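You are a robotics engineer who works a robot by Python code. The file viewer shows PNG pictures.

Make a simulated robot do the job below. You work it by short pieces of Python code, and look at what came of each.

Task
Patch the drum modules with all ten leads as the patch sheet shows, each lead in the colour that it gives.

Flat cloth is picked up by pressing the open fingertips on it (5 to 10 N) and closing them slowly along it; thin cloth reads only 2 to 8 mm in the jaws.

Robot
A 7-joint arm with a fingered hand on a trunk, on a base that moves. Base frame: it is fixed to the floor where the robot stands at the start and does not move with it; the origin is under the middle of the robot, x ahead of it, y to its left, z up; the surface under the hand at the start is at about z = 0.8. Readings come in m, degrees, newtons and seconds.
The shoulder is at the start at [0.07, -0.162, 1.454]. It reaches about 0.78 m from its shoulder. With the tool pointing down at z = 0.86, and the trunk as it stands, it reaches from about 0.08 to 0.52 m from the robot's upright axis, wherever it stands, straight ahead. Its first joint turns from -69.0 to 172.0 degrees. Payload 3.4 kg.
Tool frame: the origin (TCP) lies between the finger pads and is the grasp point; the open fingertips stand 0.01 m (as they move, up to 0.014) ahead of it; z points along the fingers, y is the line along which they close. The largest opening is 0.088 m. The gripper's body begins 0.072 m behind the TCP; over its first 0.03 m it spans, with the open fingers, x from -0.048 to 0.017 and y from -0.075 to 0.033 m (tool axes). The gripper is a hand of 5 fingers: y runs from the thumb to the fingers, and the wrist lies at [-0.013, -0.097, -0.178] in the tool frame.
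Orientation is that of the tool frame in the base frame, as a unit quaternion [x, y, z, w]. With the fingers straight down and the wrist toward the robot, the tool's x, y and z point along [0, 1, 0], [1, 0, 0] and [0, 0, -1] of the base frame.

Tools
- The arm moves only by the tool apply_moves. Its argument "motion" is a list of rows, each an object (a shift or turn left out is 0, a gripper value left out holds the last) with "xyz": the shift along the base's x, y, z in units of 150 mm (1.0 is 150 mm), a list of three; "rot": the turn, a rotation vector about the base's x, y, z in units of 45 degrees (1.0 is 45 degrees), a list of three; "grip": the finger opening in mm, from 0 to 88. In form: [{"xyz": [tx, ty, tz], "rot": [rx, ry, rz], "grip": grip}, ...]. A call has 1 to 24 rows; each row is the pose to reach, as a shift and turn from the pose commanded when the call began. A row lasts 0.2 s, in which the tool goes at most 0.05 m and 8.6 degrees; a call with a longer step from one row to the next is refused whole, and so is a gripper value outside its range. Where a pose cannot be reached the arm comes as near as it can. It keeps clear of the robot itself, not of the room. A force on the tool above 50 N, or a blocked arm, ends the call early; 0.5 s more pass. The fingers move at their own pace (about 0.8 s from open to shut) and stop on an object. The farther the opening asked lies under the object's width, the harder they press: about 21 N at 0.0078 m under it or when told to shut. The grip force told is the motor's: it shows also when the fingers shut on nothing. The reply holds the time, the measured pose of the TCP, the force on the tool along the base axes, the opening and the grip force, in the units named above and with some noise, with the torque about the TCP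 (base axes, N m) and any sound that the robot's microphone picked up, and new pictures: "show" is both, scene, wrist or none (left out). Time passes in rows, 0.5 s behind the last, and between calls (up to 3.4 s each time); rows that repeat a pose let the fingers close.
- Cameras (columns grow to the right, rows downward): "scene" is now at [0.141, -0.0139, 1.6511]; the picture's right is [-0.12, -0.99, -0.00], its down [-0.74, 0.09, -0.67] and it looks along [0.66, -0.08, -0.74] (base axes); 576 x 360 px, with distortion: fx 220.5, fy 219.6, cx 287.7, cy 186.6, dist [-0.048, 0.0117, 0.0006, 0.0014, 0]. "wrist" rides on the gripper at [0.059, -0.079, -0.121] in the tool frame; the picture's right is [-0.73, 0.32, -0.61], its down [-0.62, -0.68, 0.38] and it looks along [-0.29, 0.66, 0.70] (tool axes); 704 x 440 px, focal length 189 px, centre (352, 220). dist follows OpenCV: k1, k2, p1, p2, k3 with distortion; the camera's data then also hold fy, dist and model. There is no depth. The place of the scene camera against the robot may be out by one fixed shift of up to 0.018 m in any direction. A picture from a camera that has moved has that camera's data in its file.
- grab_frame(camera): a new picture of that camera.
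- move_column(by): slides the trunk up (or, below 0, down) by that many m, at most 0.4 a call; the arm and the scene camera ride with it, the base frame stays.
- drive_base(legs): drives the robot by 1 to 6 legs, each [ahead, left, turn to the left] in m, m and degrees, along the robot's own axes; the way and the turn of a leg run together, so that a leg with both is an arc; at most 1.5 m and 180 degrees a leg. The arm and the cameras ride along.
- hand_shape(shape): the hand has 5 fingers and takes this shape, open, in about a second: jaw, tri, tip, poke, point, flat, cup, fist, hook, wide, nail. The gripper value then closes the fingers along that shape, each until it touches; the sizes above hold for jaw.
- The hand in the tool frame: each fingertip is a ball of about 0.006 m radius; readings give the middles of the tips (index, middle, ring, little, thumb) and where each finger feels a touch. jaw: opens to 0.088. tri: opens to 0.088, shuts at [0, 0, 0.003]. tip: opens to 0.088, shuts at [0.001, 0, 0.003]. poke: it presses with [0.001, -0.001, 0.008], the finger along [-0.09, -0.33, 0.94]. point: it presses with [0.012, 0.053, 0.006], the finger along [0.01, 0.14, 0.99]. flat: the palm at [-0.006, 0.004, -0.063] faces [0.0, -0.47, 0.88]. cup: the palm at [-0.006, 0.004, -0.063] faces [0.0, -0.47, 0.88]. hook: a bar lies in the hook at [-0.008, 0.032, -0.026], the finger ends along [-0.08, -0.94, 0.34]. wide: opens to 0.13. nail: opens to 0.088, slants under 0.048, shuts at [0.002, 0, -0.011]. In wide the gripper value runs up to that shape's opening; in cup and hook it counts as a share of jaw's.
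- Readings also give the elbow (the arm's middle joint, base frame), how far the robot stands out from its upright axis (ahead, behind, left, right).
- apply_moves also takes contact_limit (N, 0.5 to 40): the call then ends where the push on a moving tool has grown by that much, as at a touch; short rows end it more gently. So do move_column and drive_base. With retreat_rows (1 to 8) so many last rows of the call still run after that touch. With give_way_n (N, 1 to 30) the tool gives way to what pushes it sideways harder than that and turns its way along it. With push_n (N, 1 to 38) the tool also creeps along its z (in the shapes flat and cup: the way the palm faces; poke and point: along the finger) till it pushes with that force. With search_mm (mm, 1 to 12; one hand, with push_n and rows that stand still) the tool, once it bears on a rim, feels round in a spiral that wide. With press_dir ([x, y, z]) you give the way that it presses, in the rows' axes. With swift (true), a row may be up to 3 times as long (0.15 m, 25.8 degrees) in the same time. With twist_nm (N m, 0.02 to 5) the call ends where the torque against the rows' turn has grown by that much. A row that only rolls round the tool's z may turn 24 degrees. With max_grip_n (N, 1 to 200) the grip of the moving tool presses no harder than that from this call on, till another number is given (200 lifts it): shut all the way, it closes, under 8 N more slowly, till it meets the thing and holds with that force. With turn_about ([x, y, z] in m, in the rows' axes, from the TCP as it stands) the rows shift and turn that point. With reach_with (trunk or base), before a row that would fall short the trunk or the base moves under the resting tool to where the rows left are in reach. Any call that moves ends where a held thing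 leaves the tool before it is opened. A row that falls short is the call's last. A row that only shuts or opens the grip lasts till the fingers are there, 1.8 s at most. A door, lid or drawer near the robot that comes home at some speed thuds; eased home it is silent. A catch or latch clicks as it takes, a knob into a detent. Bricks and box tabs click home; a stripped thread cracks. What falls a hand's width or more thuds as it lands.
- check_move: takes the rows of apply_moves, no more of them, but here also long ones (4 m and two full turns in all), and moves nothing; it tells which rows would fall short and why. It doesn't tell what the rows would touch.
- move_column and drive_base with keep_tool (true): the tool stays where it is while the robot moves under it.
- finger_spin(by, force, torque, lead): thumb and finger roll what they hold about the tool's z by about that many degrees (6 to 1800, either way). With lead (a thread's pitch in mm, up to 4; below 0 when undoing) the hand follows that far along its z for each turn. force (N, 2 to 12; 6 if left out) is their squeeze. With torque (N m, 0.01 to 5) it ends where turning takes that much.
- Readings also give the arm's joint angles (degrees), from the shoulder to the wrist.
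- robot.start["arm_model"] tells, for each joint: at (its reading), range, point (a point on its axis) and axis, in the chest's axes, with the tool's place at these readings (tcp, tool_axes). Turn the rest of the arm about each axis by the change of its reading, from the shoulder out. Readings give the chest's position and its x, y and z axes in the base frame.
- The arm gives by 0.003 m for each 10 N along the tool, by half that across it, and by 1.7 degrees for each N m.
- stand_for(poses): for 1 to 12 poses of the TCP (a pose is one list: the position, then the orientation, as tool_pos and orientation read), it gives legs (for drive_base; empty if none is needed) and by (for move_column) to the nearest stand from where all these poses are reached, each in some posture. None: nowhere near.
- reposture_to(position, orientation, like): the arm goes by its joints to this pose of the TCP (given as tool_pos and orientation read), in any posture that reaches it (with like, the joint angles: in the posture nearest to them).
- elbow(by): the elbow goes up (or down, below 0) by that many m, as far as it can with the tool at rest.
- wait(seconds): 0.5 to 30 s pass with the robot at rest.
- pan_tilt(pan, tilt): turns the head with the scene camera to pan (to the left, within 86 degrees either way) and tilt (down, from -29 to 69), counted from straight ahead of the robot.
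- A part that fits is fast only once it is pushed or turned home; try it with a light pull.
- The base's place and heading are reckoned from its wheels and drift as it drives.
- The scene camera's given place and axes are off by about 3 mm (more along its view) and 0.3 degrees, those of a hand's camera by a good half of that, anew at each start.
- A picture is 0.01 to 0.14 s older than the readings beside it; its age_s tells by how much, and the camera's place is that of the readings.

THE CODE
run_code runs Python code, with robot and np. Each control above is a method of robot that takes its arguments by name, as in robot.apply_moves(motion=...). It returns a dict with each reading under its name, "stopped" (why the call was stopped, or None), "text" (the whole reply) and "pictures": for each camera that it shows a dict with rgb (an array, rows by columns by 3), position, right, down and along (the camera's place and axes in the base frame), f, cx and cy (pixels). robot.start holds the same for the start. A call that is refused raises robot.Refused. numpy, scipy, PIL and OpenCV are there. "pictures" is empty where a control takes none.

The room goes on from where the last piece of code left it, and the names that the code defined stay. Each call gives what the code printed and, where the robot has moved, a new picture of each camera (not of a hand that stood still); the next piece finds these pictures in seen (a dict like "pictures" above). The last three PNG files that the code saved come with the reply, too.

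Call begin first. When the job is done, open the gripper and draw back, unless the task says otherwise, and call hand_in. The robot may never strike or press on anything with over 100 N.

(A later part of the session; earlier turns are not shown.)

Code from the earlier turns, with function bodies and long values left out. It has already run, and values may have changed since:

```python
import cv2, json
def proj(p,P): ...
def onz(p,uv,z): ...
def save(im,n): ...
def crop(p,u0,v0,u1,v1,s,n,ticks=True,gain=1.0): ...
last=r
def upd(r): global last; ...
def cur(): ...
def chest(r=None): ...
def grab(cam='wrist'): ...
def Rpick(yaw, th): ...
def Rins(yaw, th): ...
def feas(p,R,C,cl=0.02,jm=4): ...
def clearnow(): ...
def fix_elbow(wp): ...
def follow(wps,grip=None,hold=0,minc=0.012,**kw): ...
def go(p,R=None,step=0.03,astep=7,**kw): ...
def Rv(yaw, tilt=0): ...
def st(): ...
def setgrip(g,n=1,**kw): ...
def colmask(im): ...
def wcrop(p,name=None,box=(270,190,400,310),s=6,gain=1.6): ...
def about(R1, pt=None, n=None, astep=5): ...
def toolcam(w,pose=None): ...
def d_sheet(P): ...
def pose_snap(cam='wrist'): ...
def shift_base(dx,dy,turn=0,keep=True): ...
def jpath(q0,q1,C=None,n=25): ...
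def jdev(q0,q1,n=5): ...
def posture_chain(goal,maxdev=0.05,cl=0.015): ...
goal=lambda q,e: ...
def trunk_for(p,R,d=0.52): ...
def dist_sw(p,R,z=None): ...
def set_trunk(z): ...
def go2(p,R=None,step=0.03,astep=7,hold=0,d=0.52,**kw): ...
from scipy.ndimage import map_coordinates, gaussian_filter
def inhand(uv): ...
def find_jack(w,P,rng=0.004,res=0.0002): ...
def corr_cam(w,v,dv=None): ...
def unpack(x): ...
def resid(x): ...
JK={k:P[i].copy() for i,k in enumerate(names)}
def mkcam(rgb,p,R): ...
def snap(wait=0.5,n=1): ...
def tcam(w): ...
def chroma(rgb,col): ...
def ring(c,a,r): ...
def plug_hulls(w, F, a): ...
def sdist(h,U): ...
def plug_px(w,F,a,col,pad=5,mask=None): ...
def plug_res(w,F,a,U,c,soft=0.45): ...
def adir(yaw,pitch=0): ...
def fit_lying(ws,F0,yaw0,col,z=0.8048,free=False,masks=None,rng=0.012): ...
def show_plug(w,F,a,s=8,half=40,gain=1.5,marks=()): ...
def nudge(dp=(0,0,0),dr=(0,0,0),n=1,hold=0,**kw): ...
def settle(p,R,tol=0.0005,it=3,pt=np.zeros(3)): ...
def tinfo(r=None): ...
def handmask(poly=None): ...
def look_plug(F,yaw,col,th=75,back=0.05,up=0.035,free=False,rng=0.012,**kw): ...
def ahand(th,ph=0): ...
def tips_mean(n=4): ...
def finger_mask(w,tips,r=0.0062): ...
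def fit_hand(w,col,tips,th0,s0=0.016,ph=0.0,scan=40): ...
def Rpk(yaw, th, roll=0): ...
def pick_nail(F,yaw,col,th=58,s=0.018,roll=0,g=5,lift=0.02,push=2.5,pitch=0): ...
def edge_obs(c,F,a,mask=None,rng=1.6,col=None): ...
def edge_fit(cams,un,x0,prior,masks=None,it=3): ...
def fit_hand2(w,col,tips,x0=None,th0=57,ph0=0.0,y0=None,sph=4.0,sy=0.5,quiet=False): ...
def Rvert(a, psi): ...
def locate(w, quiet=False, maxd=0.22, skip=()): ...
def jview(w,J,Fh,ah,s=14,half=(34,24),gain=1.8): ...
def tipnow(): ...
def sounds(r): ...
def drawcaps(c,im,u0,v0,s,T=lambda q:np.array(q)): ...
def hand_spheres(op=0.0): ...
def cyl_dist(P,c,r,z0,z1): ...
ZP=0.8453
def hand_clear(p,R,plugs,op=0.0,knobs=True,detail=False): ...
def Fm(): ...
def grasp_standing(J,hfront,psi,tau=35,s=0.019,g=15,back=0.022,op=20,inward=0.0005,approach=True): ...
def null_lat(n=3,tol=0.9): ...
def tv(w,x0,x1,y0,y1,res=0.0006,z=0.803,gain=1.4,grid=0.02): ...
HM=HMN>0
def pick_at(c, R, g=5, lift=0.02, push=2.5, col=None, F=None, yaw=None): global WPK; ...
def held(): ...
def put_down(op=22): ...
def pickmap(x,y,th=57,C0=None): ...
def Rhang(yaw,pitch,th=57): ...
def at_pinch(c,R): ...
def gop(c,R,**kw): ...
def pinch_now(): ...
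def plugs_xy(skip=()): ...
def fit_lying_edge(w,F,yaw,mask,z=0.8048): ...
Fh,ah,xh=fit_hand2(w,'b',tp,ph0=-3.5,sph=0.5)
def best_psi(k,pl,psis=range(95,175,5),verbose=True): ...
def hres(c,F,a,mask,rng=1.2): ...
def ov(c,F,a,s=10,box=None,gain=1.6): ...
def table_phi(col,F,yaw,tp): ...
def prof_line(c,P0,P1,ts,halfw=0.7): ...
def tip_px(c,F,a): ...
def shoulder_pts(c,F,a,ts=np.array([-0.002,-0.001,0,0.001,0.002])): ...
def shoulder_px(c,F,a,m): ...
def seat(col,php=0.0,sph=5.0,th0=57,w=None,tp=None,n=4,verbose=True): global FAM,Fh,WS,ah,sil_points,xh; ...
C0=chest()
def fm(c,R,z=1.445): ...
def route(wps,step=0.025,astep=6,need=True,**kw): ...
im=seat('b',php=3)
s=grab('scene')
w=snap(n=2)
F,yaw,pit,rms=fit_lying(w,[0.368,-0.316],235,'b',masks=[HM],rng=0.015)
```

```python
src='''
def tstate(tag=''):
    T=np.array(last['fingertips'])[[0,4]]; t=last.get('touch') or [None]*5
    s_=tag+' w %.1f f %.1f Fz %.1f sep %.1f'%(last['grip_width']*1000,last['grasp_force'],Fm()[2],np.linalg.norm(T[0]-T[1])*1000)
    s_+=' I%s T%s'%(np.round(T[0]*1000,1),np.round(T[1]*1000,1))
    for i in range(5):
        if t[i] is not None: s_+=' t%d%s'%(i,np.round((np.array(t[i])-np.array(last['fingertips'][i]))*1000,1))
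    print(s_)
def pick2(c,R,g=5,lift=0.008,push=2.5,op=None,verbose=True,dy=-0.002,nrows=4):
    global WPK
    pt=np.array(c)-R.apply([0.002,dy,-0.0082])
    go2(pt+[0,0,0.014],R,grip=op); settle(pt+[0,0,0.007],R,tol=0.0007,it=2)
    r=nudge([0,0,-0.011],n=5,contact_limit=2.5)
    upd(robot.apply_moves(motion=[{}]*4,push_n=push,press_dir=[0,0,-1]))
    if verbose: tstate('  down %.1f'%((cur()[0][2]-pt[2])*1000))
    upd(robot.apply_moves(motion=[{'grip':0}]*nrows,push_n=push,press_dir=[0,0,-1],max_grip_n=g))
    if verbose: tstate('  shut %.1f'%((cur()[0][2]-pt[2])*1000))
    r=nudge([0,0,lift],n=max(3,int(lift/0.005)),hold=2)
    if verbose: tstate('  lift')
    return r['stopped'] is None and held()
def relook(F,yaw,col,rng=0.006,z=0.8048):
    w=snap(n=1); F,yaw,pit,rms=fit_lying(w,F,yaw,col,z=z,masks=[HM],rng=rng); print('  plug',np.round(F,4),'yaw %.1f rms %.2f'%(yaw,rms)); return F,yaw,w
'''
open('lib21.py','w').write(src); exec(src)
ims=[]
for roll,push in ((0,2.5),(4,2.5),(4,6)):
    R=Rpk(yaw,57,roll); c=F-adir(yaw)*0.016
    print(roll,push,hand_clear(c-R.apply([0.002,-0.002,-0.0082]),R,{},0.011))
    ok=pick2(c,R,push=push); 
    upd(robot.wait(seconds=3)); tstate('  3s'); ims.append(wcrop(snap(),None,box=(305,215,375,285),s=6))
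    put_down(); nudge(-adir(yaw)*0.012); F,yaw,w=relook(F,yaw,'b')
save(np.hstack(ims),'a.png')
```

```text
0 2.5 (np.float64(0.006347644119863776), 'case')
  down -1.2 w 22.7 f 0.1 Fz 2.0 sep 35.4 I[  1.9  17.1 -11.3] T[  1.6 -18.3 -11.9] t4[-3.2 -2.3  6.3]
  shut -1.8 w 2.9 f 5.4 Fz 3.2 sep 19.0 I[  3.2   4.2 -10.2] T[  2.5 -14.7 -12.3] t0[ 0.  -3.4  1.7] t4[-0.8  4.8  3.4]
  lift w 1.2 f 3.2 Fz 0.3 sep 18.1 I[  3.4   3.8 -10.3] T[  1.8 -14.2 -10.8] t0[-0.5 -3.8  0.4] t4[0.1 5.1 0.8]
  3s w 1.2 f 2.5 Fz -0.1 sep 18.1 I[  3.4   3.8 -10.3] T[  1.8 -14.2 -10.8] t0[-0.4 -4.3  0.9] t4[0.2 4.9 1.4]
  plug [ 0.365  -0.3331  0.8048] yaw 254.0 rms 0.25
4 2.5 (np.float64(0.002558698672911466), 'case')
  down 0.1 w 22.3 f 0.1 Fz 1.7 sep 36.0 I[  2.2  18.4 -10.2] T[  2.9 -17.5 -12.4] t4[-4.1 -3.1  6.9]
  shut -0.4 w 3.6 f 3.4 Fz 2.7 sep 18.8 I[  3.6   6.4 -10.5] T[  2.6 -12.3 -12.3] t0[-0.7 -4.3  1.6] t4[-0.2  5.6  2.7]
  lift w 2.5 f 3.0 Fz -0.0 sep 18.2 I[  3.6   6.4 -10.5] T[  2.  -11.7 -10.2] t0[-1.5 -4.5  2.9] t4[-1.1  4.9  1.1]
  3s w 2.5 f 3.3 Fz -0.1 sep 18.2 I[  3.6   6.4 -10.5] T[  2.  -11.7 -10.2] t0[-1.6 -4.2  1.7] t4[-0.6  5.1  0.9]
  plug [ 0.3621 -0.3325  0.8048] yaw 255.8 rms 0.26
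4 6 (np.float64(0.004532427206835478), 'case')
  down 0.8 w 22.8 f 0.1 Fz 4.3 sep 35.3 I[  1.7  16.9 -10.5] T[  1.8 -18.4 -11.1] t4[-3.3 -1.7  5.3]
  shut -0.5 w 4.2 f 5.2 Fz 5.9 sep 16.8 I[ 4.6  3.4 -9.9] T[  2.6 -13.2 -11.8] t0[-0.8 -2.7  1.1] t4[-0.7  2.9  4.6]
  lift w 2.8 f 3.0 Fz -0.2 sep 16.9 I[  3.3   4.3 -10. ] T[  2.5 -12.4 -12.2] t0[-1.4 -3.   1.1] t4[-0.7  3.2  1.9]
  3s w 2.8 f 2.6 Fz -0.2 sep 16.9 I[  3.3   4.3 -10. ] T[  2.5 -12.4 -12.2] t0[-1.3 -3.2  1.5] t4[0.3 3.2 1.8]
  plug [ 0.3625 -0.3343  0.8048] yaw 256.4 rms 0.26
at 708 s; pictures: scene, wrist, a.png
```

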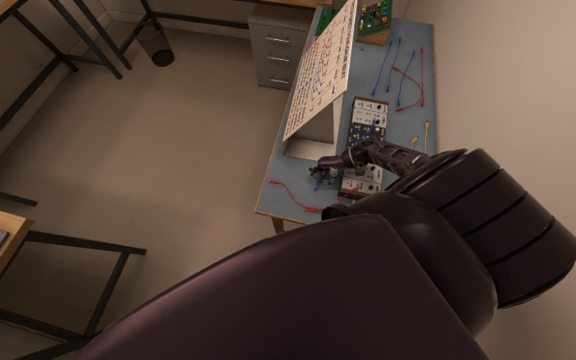

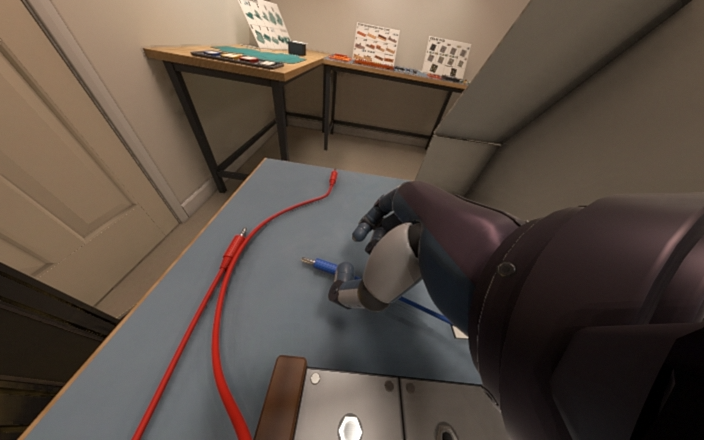

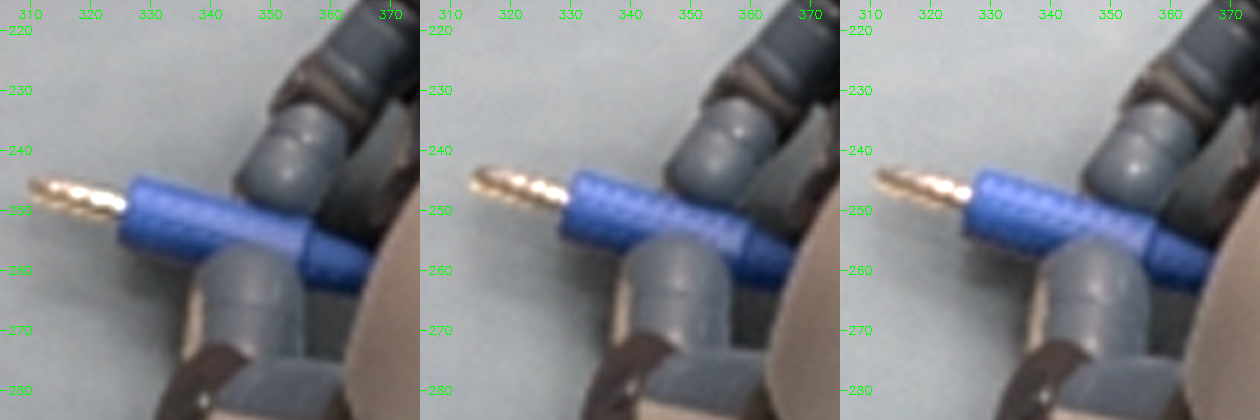

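```python
R=Rpk(yaw,57,0); c=F-adir(yaw)*0.0155
ok=pick2(c,R,push=3,lift=0.015); print(ok)
Rr=Rpk(248,57,-18); cE=np.array([0.4415,-0.277,ZP+0.0048])
print(hand_clear(at_pinch(cE+[0,0,-0.001],Rr),Rr,{},0.002,detail=True))
if ok: ok=route([([0.39,-0.30,0.865],Rpk(252,57,-8)),(cE+[0,0,0.016],Rr)],step=0.015)
st(); tstate()
im=seat('b',php=0); w=WS; sh=locate(w)
p,Rn=w['tool']; Fw=p+Rn.apply(Fh); aw=Rn.apply(ah); print('F',Fw,'a',aw,'pinch pt',Fw-aw*xh[1]/1000)
save(np.hstack([im,cv2.resize(tv(w,0.40,0.50,-0.34,-0.24,res=0.0003,z=ZP,grid=0.01),(480,480))]),'a.png')
```

```text
down -0.4 w 22.8 f 0.1 Fz 2.0 sep 34.0 I[  2.2  17.1 -11.9] T[  2.  -16.9 -12.1] t0[-4.3 -3.1  5.9] t4[-4.4 -3.3  6.4]
  shut -0.4 w 6.6 f 4.4 Fz 2.6 sep 19.5 I[  3.9   3.1 -10.5] T[  1.6 -16.2 -11.8] t0[-1.1 -4.1  2.2] t4[-1.8  0.3  4.6]
  lift w 2.1 f 2.5 Fz 0.4 sep 18.0 I[ 2.6  4.3 -9.4] T[  2.6 -13.6 -11.3] t0[-0.4 -4.8  0.4] t4[-1.8  4.3  1.2]
True
{'knob': np.float64(0.05757069291113668), 'case': np.float64(-0.007), 'sheet': np.float64(0.08474320004783296), 'wall': np.float64(0.21939669405907142)}
t 720.3 p [0.4381, -0.2803, 0.8561] F [0.2, -0.5, 0.6] grip 0.0021 3.3 J [1.2, 63.2, -40.9, 69.7, -61.2, 48.2, 136.2] elb [0.624, -0.3562, 1.2101] chest z 1.3648 clr 0.081 
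 w 2.1 f 3.3 Fz 0.6 sep 17.5 I[ 2.6  4.3 -9.4] T[  1.6 -13.  -11.6] t0[-0.2 -3.8 -0.4] t4[-0.2  4.3  2.6]
  tip says -3.5 (bg noise 5.8), shoulder says -3.0 (n 2); seat: theta 52.1 front 19.3 out 1.4 phi -3.0 tip [ 0.0275 -0.0061  0.011 ]
  panel shift [-0.97 -1.41 -0.06] n 3 res 0.04
F [ 0.4352 -0.2958  0.8645] a [-0.3007 -0.951  -0.0725] pinch pt [ 0.441  -0.2774  0.8659]
at 723 s; pictures: scene, wrist, a.png
```

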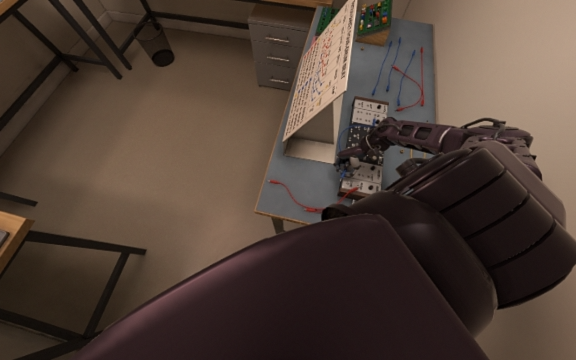

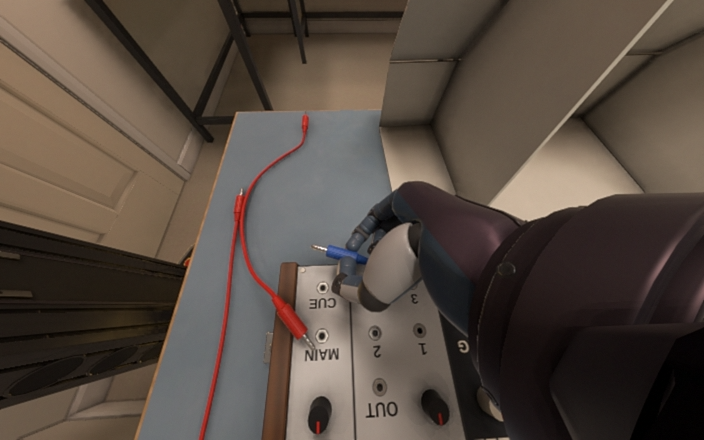

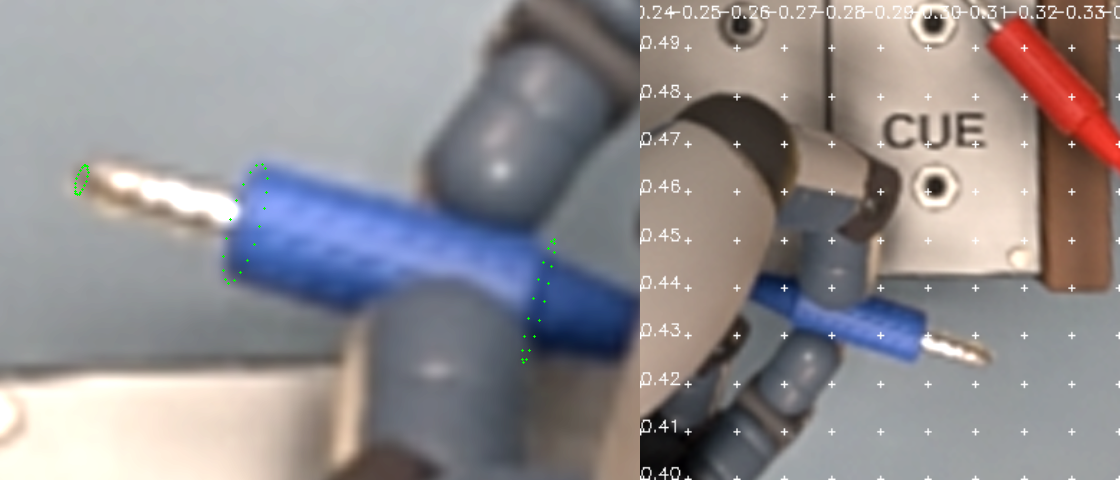

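```python
Rr=Rpk(256,57,-18); cE=np.array([0.4463,-0.277,ZP+0.0048])
ph_=Fh-ah*xh[1]/1000
p=cE-Rr.apply(ph_); nw=Rr.apply(ahand(57-90)); print(nw)
go2(p+[0,0,0.005],Rr,step=0.01); settle(p+[0,0,0.004],Rr)
r=nudge([0,0,-0.006],n=6,contact_limit=1.0); print(r['stopped'],(cur()[0]-p)*1000); nudge(hold=2); tstate('touch')
for i in range(6):
    nudge(nw*0.0008,hold=3); tstate('%d z %.1f F %s'%(i,(cur()[0]-p)[2]*1000,Fm()))
    if Fm()[2]>9: break
im=seat('b',php=-3,n=2); save(im,'a.png')
```

```text
[ 0.2998 -0.0748 -0.9511]
stopped in row 3: the force on the tool changed by as much as was asked; the commanded pose now lies on the row's line, as far along as the tool got [-1.077  -0.9055  3.1174]
touch w 1.5 f 2.7 Fz 0.2 sep 18.1 I[  2.9   3.9 -10.4] T[  1.8 -14.2 -11.1] t0[-0.2 -3.6  2.5] t4[-0.8  5.5  2.3]
0 z 4.7 F [-0.4   0.51  2.28] w 0.9 f 3.1 Fz 2.3 sep 18.1 I[  2.9   3.9 -10.4] T[  1.8 -14.2 -11.1] t0[-0.9 -3.3  3.5] t3[-10.8  17.7  25. ] t4[-0.4  4.7  1.7]
1 z 2.7 F [-0.11 -0.84  2.36] w 1.2 f 4.3 Fz 2.4 sep 18.1 I[  2.9   3.9 -10.4] T[  1.8 -14.2 -11.1] t0[-0.1 -3.8  2.7] t3[-8.4 17.4 24.6] t4[-0.1  5.9  1.8]
2 z 2.2 F [ 0.54 -0.18  4.47] w 1.0 f 4.9 Fz 4.5 sep 18.1 I[  2.9   3.9 -10.4] T[  1.8 -14.2 -11.1] t0[-1.4 -5.   3.6] t3[-8.7 17.2 25.6] t4[0.3 4.2 1.7]
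3 z 2.2 F [-0.18 -0.33  4.25] w 1.0 f 4.8 Fz 4.2 sep 18.1 I[  2.9   3.9 -10.4] T[  1.8 -14.2 -11.1] t0[-0.7 -4.9  4. ] t3[-8.6 16.8 25. ] t4[0.3 4.2 2.1]
4 z 1.0 F [-1.04 -0.83  6.64] w 1.0 f 5.0 Fz 6.6 sep 18.1 I[  2.9   3.9 -10.4] T[  1.8 -14.2 -11.1] t0[-0.8 -4.7  3.3] t3[-10.2  16.2  26.1] t4[0.1 4.7 2.1]
5 z 1.0 F [-1.2  -0.66  6.5 ] w 1.0 f 4.8 Fz 6.5 sep 18.1 I[  2.9   3.9 -10.4] T[  1.8 -14.2 -11.1] t0[-1.3 -3.8  3.5] t3[-10.1  15.8  25.3] t4[-0.4  4.   1.7]
  tip says -5.0 (bg noise 4.5), shoulder says -3.0 (n 3); seat: theta 53.1 front 19.4 out 2.0 phi -3.5 tip [ 0.0278 -0.0072  0.0109]
at 738 s; pictures: scene, wrist, a.png
```

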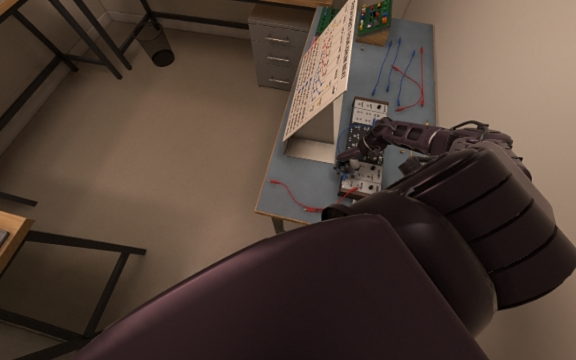

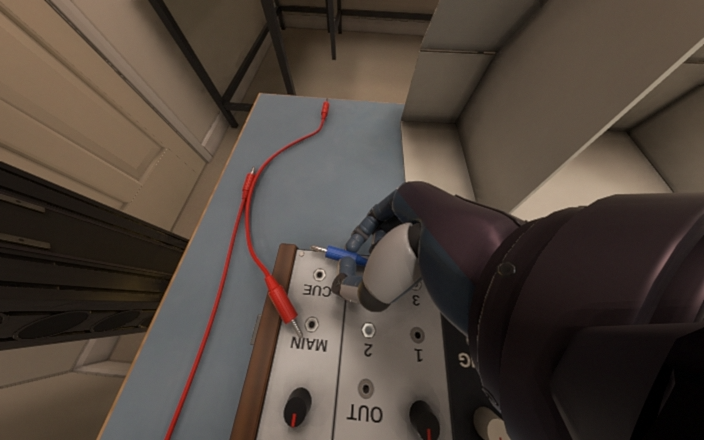

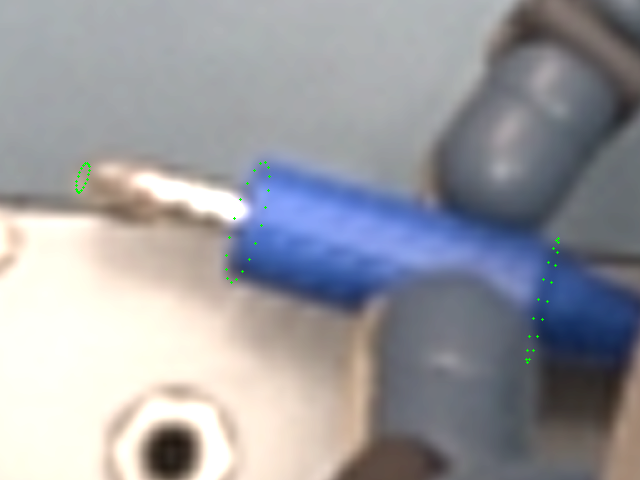

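```python
nudge([0,0,0.012],n=3,hold=1); tstate('up')
Rr=Rpk(273,57,-18); cE=np.array([0.4460,-0.275,ZP+0.0048])
ph_=Fh-ah*xh[1]/1000
p=cE-Rr.apply(ph_); nw=Rr.apply(ahand(57-90)); print(hand_clear(p,Rr,{},0.002,detail=True))
go2(p+[0,0,0.008],Rr,step=0.01); settle(p+[0,0,0.004],Rr); st()
for i in range(9):
    nudge([0,0,-0.0012] if Fm()[2]<1.0 else nw*0.001,hold=3); tstate('%d z %.1f F %s'%(i,(cur()[0]-p)[2]*1000,Fm()))
    if Fm()[2]>8 or not held(): break
im=seat('b',php=-3,n=2); save(im,'a.png')
```

```text
up w 0.8 f 3.3 Fz 1.0 sep 18.1 I[  2.9   3.9 -10.4] T[  1.8 -14.2 -11.1] t0[-0.1 -5.5  2.2] t4[0.2 4.  2.2]
{'knob': np.float64(0.060062898363233384), 'case': np.float64(-0.0025346964988116677), 'sheet': np.float64(0.05699276828305434), 'wall': np.float64(0.25852235851362665)}
t 743.7 p [0.4442, -0.2804, 0.8447] F [-1.0, -0.4, 0.5] grip 0.0008 3.6 J [14.2, 56.3, -47.4, 58.1, -71.3, 65.7, 119.8] elb [0.5772, -0.3416, 1.1873] chest z 1.3648 clr 0.059 
0 z 4.2 F [-0.3   0.39  0.22] w 0.8 f 2.9 Fz 0.2 sep 18.1 I[  2.9   3.9 -10.4] T[  1.8 -14.2 -11.1] t0[-0.5 -5.4  2.7] t4[0.1 6.1 1.6]
1 z 1.0 F [ 0.33 -0.32  1.78] w 0.9 f 3.0 Fz 1.8 sep 18.1 I[  2.9   3.9 -10.4] T[  1.8 -14.2 -11.1] t0[-1.2 -5.2  2.8] t4[0.7 4.4 1.2]
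2 z 0.5 F [-0.33 -0.01  3.56] w 1.2 f 5.2 Fz 3.6 sep 18.1 I[  2.9   3.9 -10.4] T[  1.8 -14.2 -11.1] t0[-0.8 -5.3  2.5] t4[0.  4.4 2.2]
3 z 0.8 F [0.55 0.24 6.32] w 1.7 f 4.8 Fz 6.3 sep 18.1 I[  2.9   3.9 -10.4] T[  1.8 -14.2 -11.1] t0[-0.8 -5.5  1.8] t4[-0.2  4.2  2.2]
4 z 0.6 F [-0.62 -0.18  7.35] w 1.9 f 5.4 Fz 7.3 sep 18.1 I[  2.9   3.9 -10.4] T[  1.8 -14.2 -11.1] t0[-0.7 -4.2  2.8] t4[0.8 4.  1.8]
5 z 1.0 F [-0.75 -1.02  9.87] w 2.4 f 4.7 Fz 9.9 sep 16.9 I[  3.8   2.6 -10.7] T[  1.8 -14.2 -11.1] t0[-2.1 -3.2  2.8] t4[0.7 4.5 2. ]
  tip says -3.5 (bg noise 5.8), shoulder says 1.5 (n 3); seat: theta 55.0 front 18.9 out 1.8 phi 0.5 tip [ 0.0287 -0.0055  0.0094]
at 752 s; pictures: scene, wrist, a.png
```

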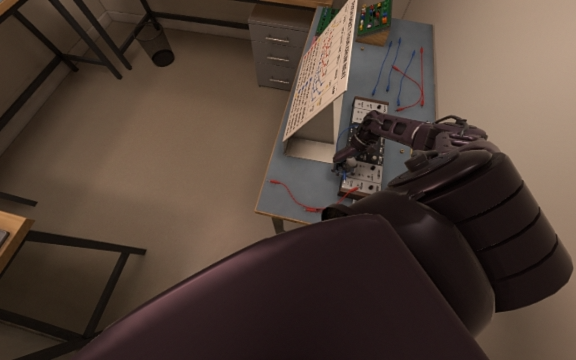

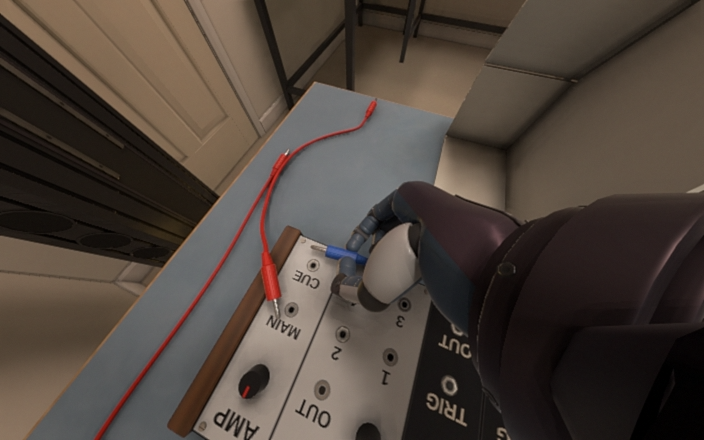

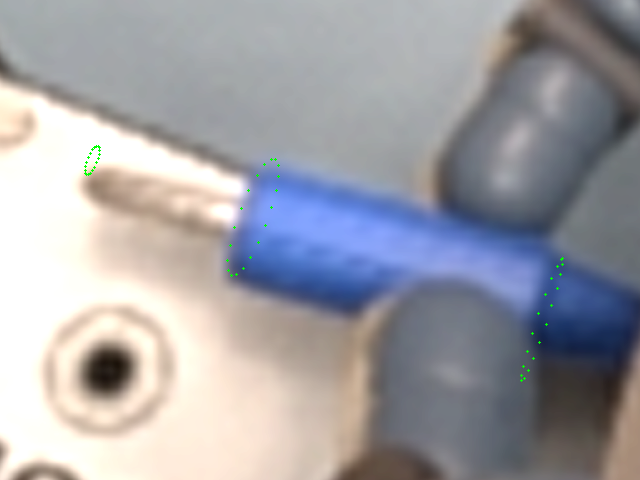

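```python
upd(robot.apply_moves(motion=[{'grip':0}]*5,max_grip_n=1)); tstate('g1 z %.1f'%((cur()[0]-p)[2]*1000))
upd(robot.wait(seconds=1)); tstate('g1 z %.1f'%((cur()[0]-p)[2]*1000))
im1=wcrop(snap(),None,box=(305,215,375,285),s=7)
save(im1,'a.png')
```

```text
g1 z 0.9 w 2.7 f 0.6 Fz 9.4 sep 18.3 I[  4.8   3.8 -10.6] T[  1.8 -14.2 -11.1] t0[-3.  -4.4  1.8] t4[0.8 4.4 1.6]
g1 z 0.9 w 2.7 f 1.1 Fz 9.7 sep 18.3 I[  4.8   3.8 -10.6] T[  1.8 -14.2 -11.1] t0[-3.2 -4.7  2.6] t4[1.3 3.9 1.4]
at 755 s; pictures: scene, wrist, a.png
```

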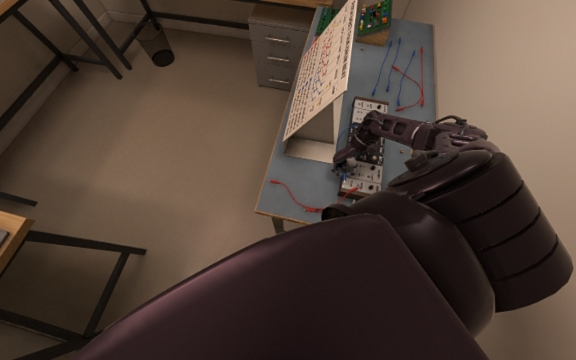

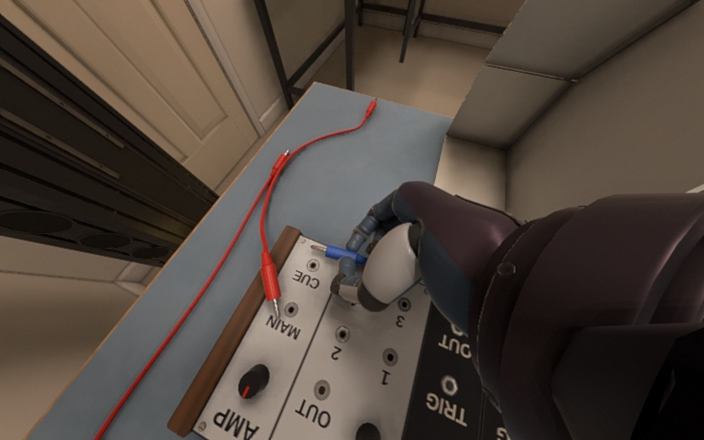

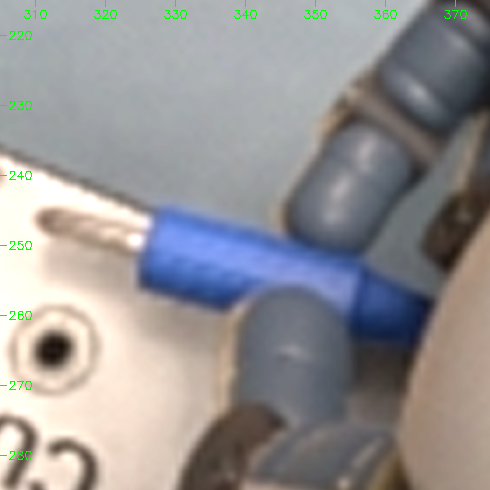

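```python
nudge([0,0,0.0025],hold=2); tstate('unload')
setgrip(8); tstate('open')
R2=Rpk(273,57,-12); follow(about(R2,pt=ph_,astep=3)); nudge([-0.001,0,0],hold=1)
upd(robot.apply_moves(motion=[{}]*5,push_n=3,press_dir=[0,0,-1])); tstate('push z %.1f'%((cur()[0]+cur()[1].apply(ph_)-cE)[2]*1000))
im0=wcrop(snap(),None,box=(305,215,375,285),s=6)
upd(robot.apply_moves(motion=[{'grip':0}]*5,push_n=3,press_dir=[0,0,-1],max_grip_n=12)); tstate('shut')
im1=wcrop(snap(),None,box=(305,215,375,285),s=6)
nudge([0,0,0.010],n=3,hold=3); tstate('lift'); upd(robot.wait(seconds=2)); tstate('2s')
im2=wcrop(snap(),None,box=(305,215,375,285),s=6)
save(np.hstack([im0,im1,im2]),'a.png')
```

```text
unload w 2.0 f 0.9 Fz 4.3 sep 17.2 I[  3.    2.9 -10.4] T[  1.8 -14.2 -11.1] t0[-1.1 -3.7  1.3] t4[0.5 5.  2.1]
open w 8.7 f 0.0 Fz 2.6 sep 21.2 I[  2.6  11.2 -10.4] T[  2.9 -10.  -11.7] t0[-0.2 -5.   0.8] t4[-2.4  5.2  5.7]
push z -0.1 w 8.8 f 0.0 Fz 3.0 sep 20.9 I[  2.7   9.7 -11. ] T[  1.6 -11.2 -10.5] t0[-0.5 -4.7 -0.3] t4[-2.4  4.8  4.4]
shut w 6.6 f 10.6 Fz 2.4 sep 17.3 I[  3.    7.9 -10.7] T[  3.3  -9.3 -12. ] t0[ 0.2 -3.3  0. ] t4[-1.7  4.3  2.8]
lift w 5.7 f 5.4 Fz -0.4 sep 17.6 I[  3.2   8.7 -10.4] T[  2.4  -8.9 -11.3] t0[-1.8 -3.2  0.3] t4[-0.7  4.7  0. ]
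2s w 5.7 f 5.8 Fz -0.3 sep 17.6 I[  3.2   8.7 -10.4] T[  2.4  -8.9 -11.3] t0[-1.8 -4.2  0.2] t4[-0.3  4.8  0.6]
at 766 s; pictures: scene, wrist, a.png
```

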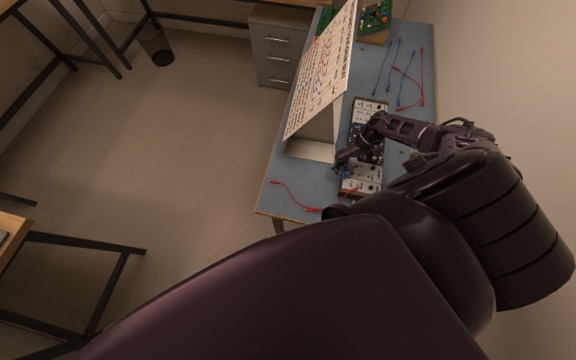

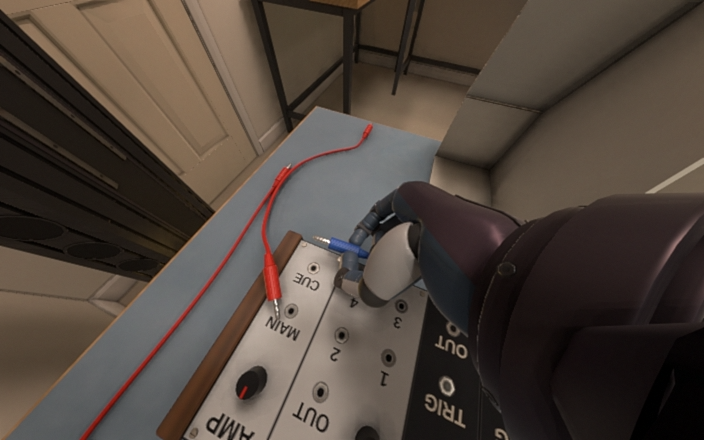

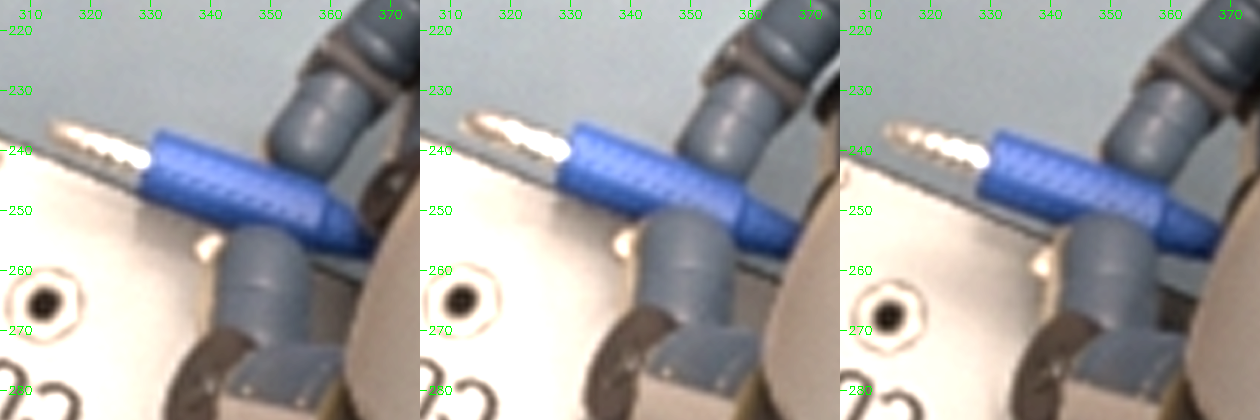

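```python
for g in (12,18):
    upd(robot.apply_moves(motion=[{'grip':0}]*4,max_grip_n=g)); tstate('g%d'%g); upd(robot.wait(seconds=1.5)); tstate('   wait'); nudge([0,0,0.004],n=2,hold=1); tstate('   moved')
im=seat('b',php=0,n=3); save(im,'a.png')
```

```text
g12 w 5.7 f 5.1 Fz -0.3 sep 17.6 I[  3.2   8.7 -10.4] T[  2.4  -8.9 -11.3] t0[-1.8 -3.9  0.1] t4[-0.9  4.3  0.8]
   wait w 6.3 f 5.5 Fz -0.2 sep 18.4 I[  3.2   8.7 -10.4] T[  3.1  -9.5 -13.3] t0[-0.3 -2.6  0.5] t4[0.4 5.7 2.5]
   moved w 6.3 f 5.0 Fz 0.4 sep 18.4 I[  3.2   8.7 -10.4] T[  3.1  -9.5 -13.3] t0[-0.3 -3.4  0. ] t4[0.  5.  2.2]
g18 w 5.1 f 8.2 Fz 0.1 sep 18.0 I[  3.2   8.7 -10.4] T[  3.7  -9.2 -11.7] t0[-0.7 -4.5  0.4] t4[-1.   4.4  0.5]
   wait w 5.1 f 8.2 Fz -0.2 sep 18.0 I[  3.2   8.7 -10.4] T[  3.7  -9.2 -11.7] t0[-0.9 -3.8  0.6] t4[-0.7  5.3 -0.5]
   moved w 5.1 f 8.0 Fz 0.1 sep 18.0 I[  3.2   8.7 -10.4] T[  3.7  -9.2 -11.7] t0[-1.9 -4.   0.1] t4[-0.8  4.6  0.5]
  tip says -2.5 (bg noise 0.9), shoulder says 1.2 (n 4); seat: theta 58.4 front 18.7 out -0.7 phi -1.0 tip [ 0.0317 -0.0008  0.0055]
at 774 s; pictures: scene, wrist, a.png
```

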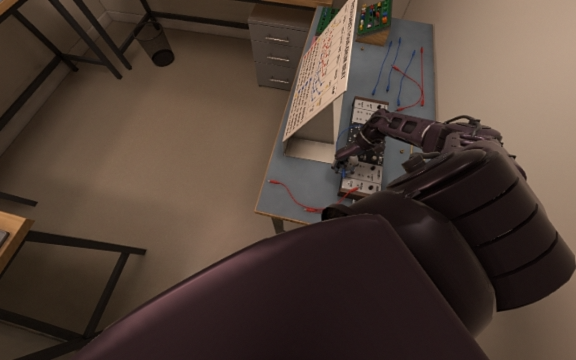

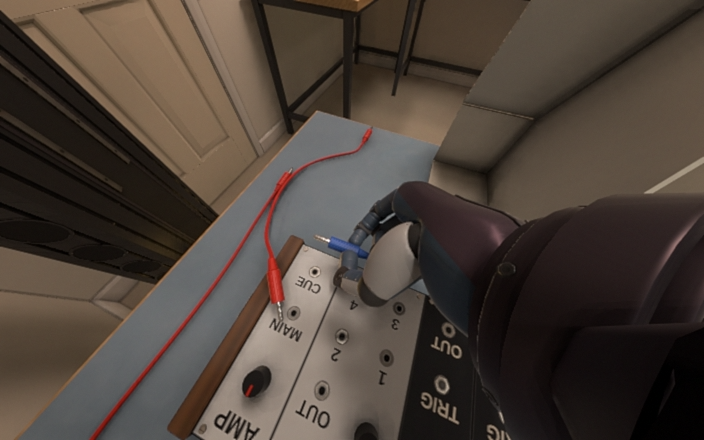

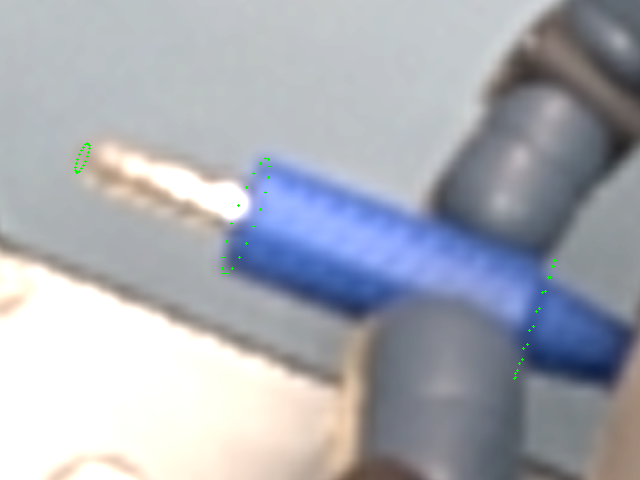

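```python
J=JK['M3']
ok=route([([0.45,-0.26,0.91],Rhang(280,-20)),([0.455,-0.24,0.92],Rhang(295,-55)),(J+[0,0,0.06],Rins(125,57))],step=0.015); st(); tstate()
im=seat('b',php=-1,n=3); w=WS; sh=locate(w)
save(np.hstack([im,cv2.resize(w['rgb'][120:360,150:470],None,fx=2,fy=2,interpolation=cv2.INTER_CUBIC)]),'a.png')
```

```text
t 783.0 p [0.4513, -0.2189, 0.9028] F [-0.2, 0.0, -0.4] grip 0.0043 8.3 J [-17.5, 36.1, 6.8, 50.9, -45.6, 58.3, -13.4] elb [0.612, -0.466, 1.2025] chest z 1.443 clr 0.113 
 w 4.3 f 8.3 Fz -0.4 sep 16.6 I[  2.7   8.3 -10.1] T[  2.7  -8.2 -12.1] t0[-1.1 -2.9  2.9] t4[-2.3  4.7  4.7]
  tip says 0.0 (bg noise 18.9), shoulder says 0.2 (n 1); seat: theta 72.8 front 19.5 out 3.4 phi 0.0 tip [ 0.0338 -0.0001  0.0021]
  panel shift [-2.27 -0.68 -0.09] n 12 res 0.1
at 785 s; pictures: scene, wrist, a.png
```

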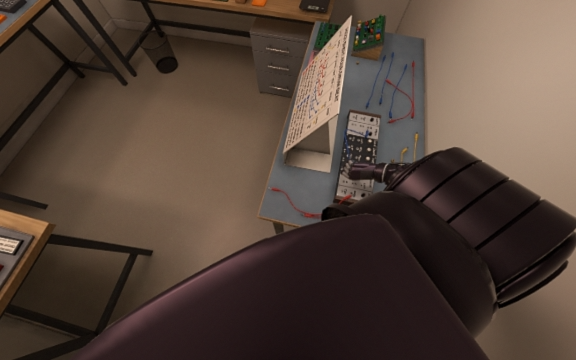

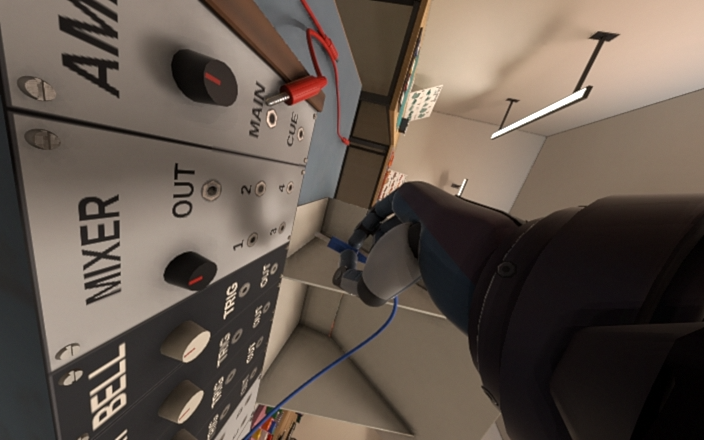

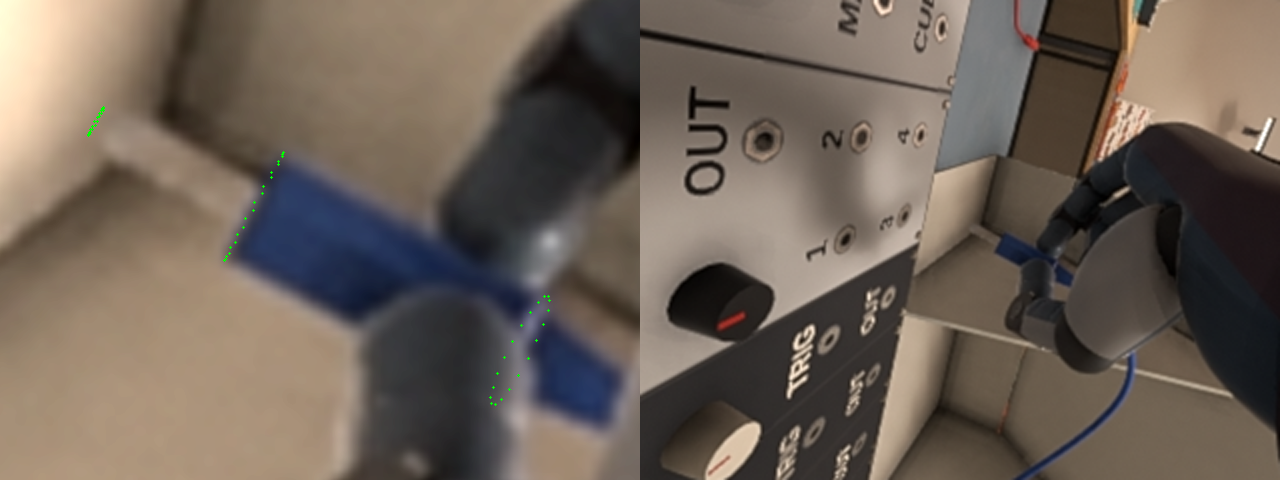

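```python
ims=[]
for i in range(3):
    upd(robot.wait(seconds=2)); tstate(); ims.append(wcrop(snap(n=2),None,box=(305,215,375,285),s=6,gain=2))
save(np.hstack(ims),'a.png')
for psi in (115,130,145,160,175):
    R=Rvert(ah,psi); p=J+[0,0,-0.006]-R.apply(Fh+ah*0.014); Q,E=feas(p,R,chest(),cl=0.015)
    print(psi,{k:round(v*1000) for k,v in hand_clear(p,R,{},0.0,detail=True).items()},len(Q), 'cam z',(p+R.apply([0.064,-0.088,-0.13])))
```

```text
w 4.4 f 8.5 Fz -0.2 sep 17.1 I[  2.7   8.3 -10.1] T[  3.   -8.7 -11.9] t0[-0.2 -3.3  1.7] t4[-1.6  4.6  4.2]
 w 4.0 f 7.9 Fz -0.2 sep 16.5 I[  2.7   8.3 -10.1] T[  3.6  -8.1 -11.8] t0[-1.6 -3.6  3.2] t4[-3.1  4.3  4.8]
 w 4.0 f 7.7 Fz -0.2 sep 16.5 I[  2.7   8.3 -10.1] T[  3.6  -8.1 -11.8] t0[-1.3 -2.8  3.5] t4[-2.5  4.6  5. ]
115 {'knob': 21, 'case': 4, 'sheet': 114, 'wall': 129} 0 cam z [ 0.5981 -0.311   0.8496]
130 {'knob': 19, 'case': 17, 'sheet': 115, 'wall': 108} 0 cam z [ 0.6155 -0.2727  0.8496]
145 {'knob': 13, 'case': 17, 'sheet': 113, 'wall': 99} 0 cam z [ 0.6224 -0.2312  0.8496]
160 {'knob': 12, 'case': 17, 'sheet': 107, 'wall': 102} 0 cam z [ 0.6184 -0.1893  0.8496]
175 {'knob': 14, 'case': 10, 'sheet': 100, 'wall': 118} 0 cam z [ 0.6036 -0.1499  0.8496]
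at 793 s; pictures: scene, wrist, a.png
```

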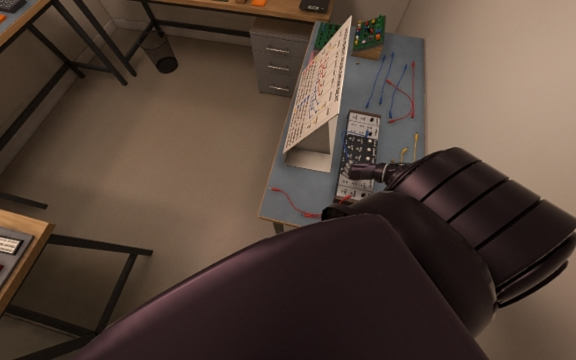

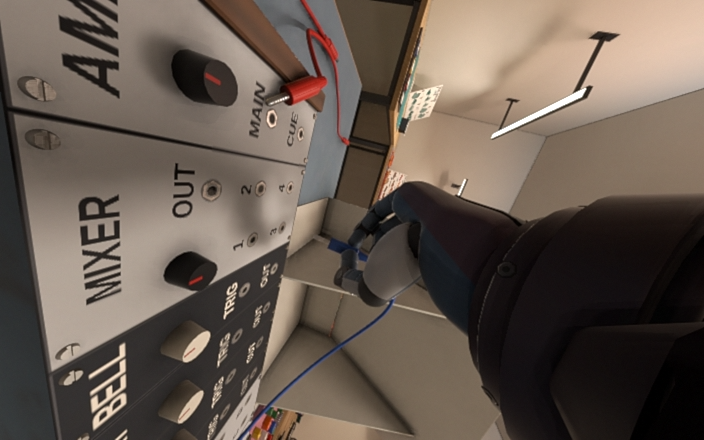

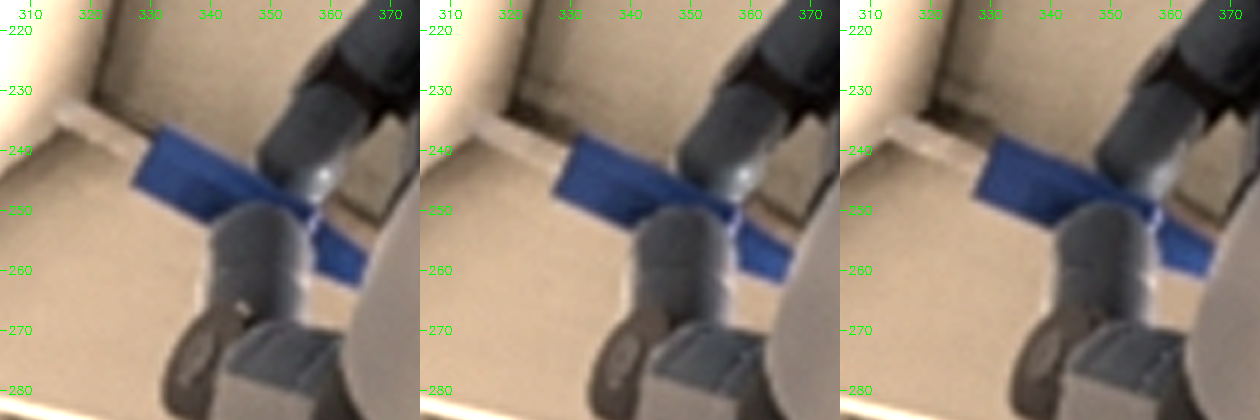

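```python
for tau in (57,60,63,66):
    print(tau,[ (psi,len(feas(at_pinch(J+[0,0,0.026],Rins(psi,tau)),Rins(psi,tau),(np.r_[C0[0][:2],1.38],C0[1]),cl=0.005)[0]),round(hand_clear(at_pinch(J+[0,0,0.026],Rins(psi,tau)),Rins(psi,tau),{})[0]*1000)) for psi in (130,145,160,175)])
ok=route([(J+[0,0,0.046],Rins(162,58))],step=0.01,astep=5); st(); tstate()
im=seat('b',php=-3,th0=70,n=4); w=WS; sh=locate(w)
save(np.hstack([im,cv2.resize(w['rgb'][160:320,220:433],None,fx=3,fy=3,interpolation=cv2.INTER_CUBIC)]),'a.png')
```

```text
57 [(130, 44, 17), (145, 32, 17), (160, 0, 17), (175, 0, 17)]
60 [(130, 45, 17), (145, 23, 17), (160, 0, 17), (175, 0, 17)]
63 [(130, 48, 16), (145, 5, 16), (160, 0, 16), (175, 0, 16)]
66 [(130, 45, 16), (145, 0, 16), (160, 0, 16), (175, 0, 13)]
t 797.9 p [0.4514, -0.226, 0.8883] F [-0.4, -0.2, 0.0] grip 0.0038 7.8 J [-6.1, 61.5, -27.4, 51.6, -30.4, 80.5, -22.6] elb [0.6298, -0.37, 1.1715] chest z 1.3331 clr 0.105 
 w 3.8 f 7.8 Fz 0.0 sep 17.6 I[  2.7   8.4 -10.1] T[  1.4  -9.  -12.7] t0[-0.9 -3.3  1.8] t4[-2.2  4.7  6.1]
  tip says -12.2 (bg noise 0.9), shoulder says -14.0 (n 0); seat: theta 109.7 front 13.6 out 7.2 phi -12.0 tip [ 0.0301 -0.0059 -0.0136]
  panel shift [-0.67 -1.04 -0.1 ] n 11 res 0.12
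at 800 s; pictures: scene, wrist, a.png
```

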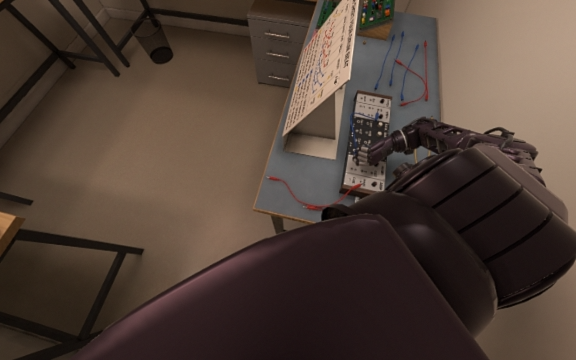

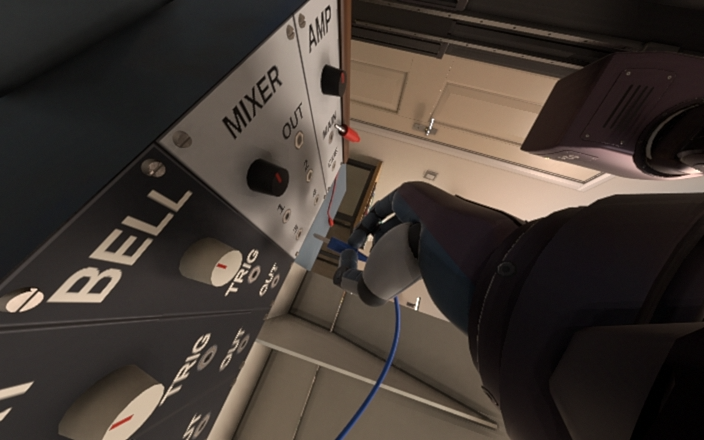

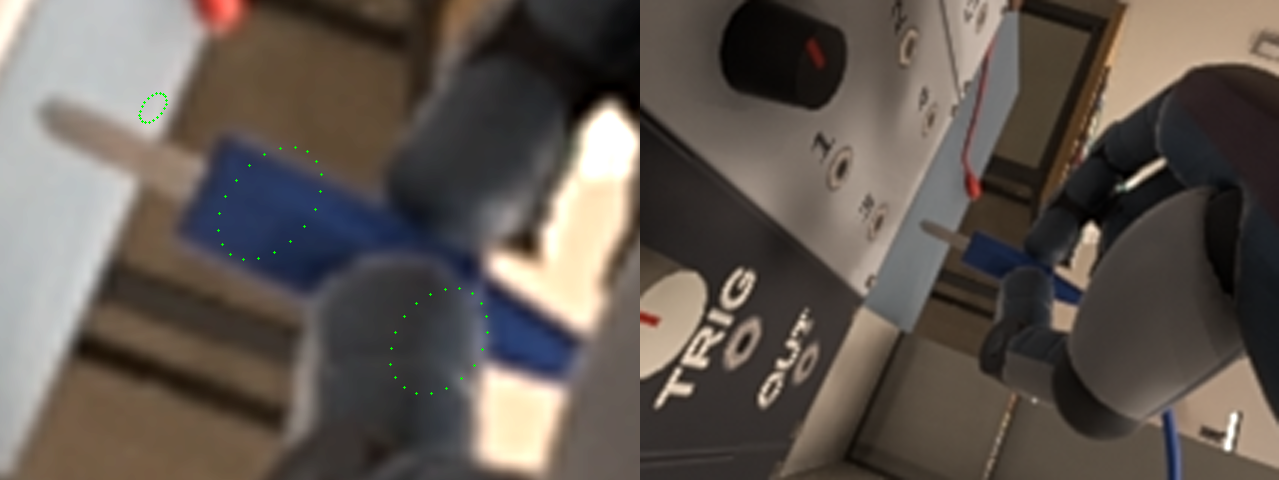

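```python
src='''
def fit_hand(w,col,tips,th0,s0=0.016,ph=0.0,scan=40):
    c=tcam(w); mid=tips.mean(0); m=finger_mask(w,tips)
    ch=cv2.GaussianBlur(chroma(w['rgb'],col).astype(np.float32),(0,0),0.6); best=None
    S,O=np.meshgrid(np.arange(11,24.1,0.75)/1000,np.arange(-3,6.1,0.75)/1000); S=S.ravel(); O=O.ravel()
    loc=[(-q,t,1) for q in (0.001,0.004,0.007,0.010) for t in (-0.0037,0,0.0037)]+[(-q,t,1) for q in (0.026,0.029) for t in (-0.002,0.002)]
    loc+=[(0.0022,t,-1) for t in (-0.0037,0.0037,-0.002,0.002)]+[(-q,t,-1) for q in (0.001,0.005,0.009) for t in (-0.0062,0.0062)]+[(-q,t,-1) for q in (0.027,0.03) for t in (-0.0052,0.0052)]
    loc=np.array(loc)
    for th in np.arange(th0-scan,th0+scan+1,2.):
        a=ahand(th,ph); n=ahand(th-90); b=np.cross(a,mid+a*0.015-c['position']); b/=np.linalg.norm(b)
        P=mid+(S[:,None,None]+loc[None,:,:1])*a+O[:,None,None]*n+loc[None,:,1:2]*b
        uv=proj(c,P.reshape(-1,3)); v=map_coordinates(ch,[uv[:,1],uv[:,0]],order=1); mm=m[np.round(uv[:,1]).astype(int),np.round(uv[:,0]).astype(int)]
        v=np.where(mm,0.5,v).reshape(len(S),-1); sc=v@loc[:,2]-0.02*((O*1000-2)**2)/4; i=sc.argmax()
        if best is None or sc[i]>best[0]: best=(sc[i],th,S[i]*1000,O[i]*1000)
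    x=np.array(best[1:]); a=ahand(x[0],ph); return mid+a*x[1]/1000+ahand(x[0]-90)*x[2]/1000,a,x
'''
open('lib22.py','w').write(src); exec(src)
tp=np.array(last['fingertips'])[[0,4]]; print(fit_hand(w,'b',tp,70,ph=0)[2])
im=seat('b',php=0,sph=3,th0=70,w=w,tp=tp)
for ph in (-4,-2,0,2,4): F_,a_=FAM(ph); print(ph,F_+a_*0.014,np.degrees(np.arctan2(a_[0],a_[2])))
save(im,'a.png')
```

```text
[56. 20.  3.]
  tip says 12.5 (bg noise 3.1), shoulder says -14.0 (n 0); seat: theta 35.9 front 23.7 out 3.0 phi 10.2 tip [0.022  0.0067 0.0209]
-4 [ 0.03   -0.0023  0.0091] 58.5953527699107
-2 [ 0.029  -0.0011  0.0107] 55.46550741000913
0 [0.0281 0.     0.0123] 52.34830980330709
2 [0.027  0.0013 0.0138] 49.226704627849
4 [0.0259 0.0025 0.0155] 46.083621716724366
at 800 s; pictures: a.png
```

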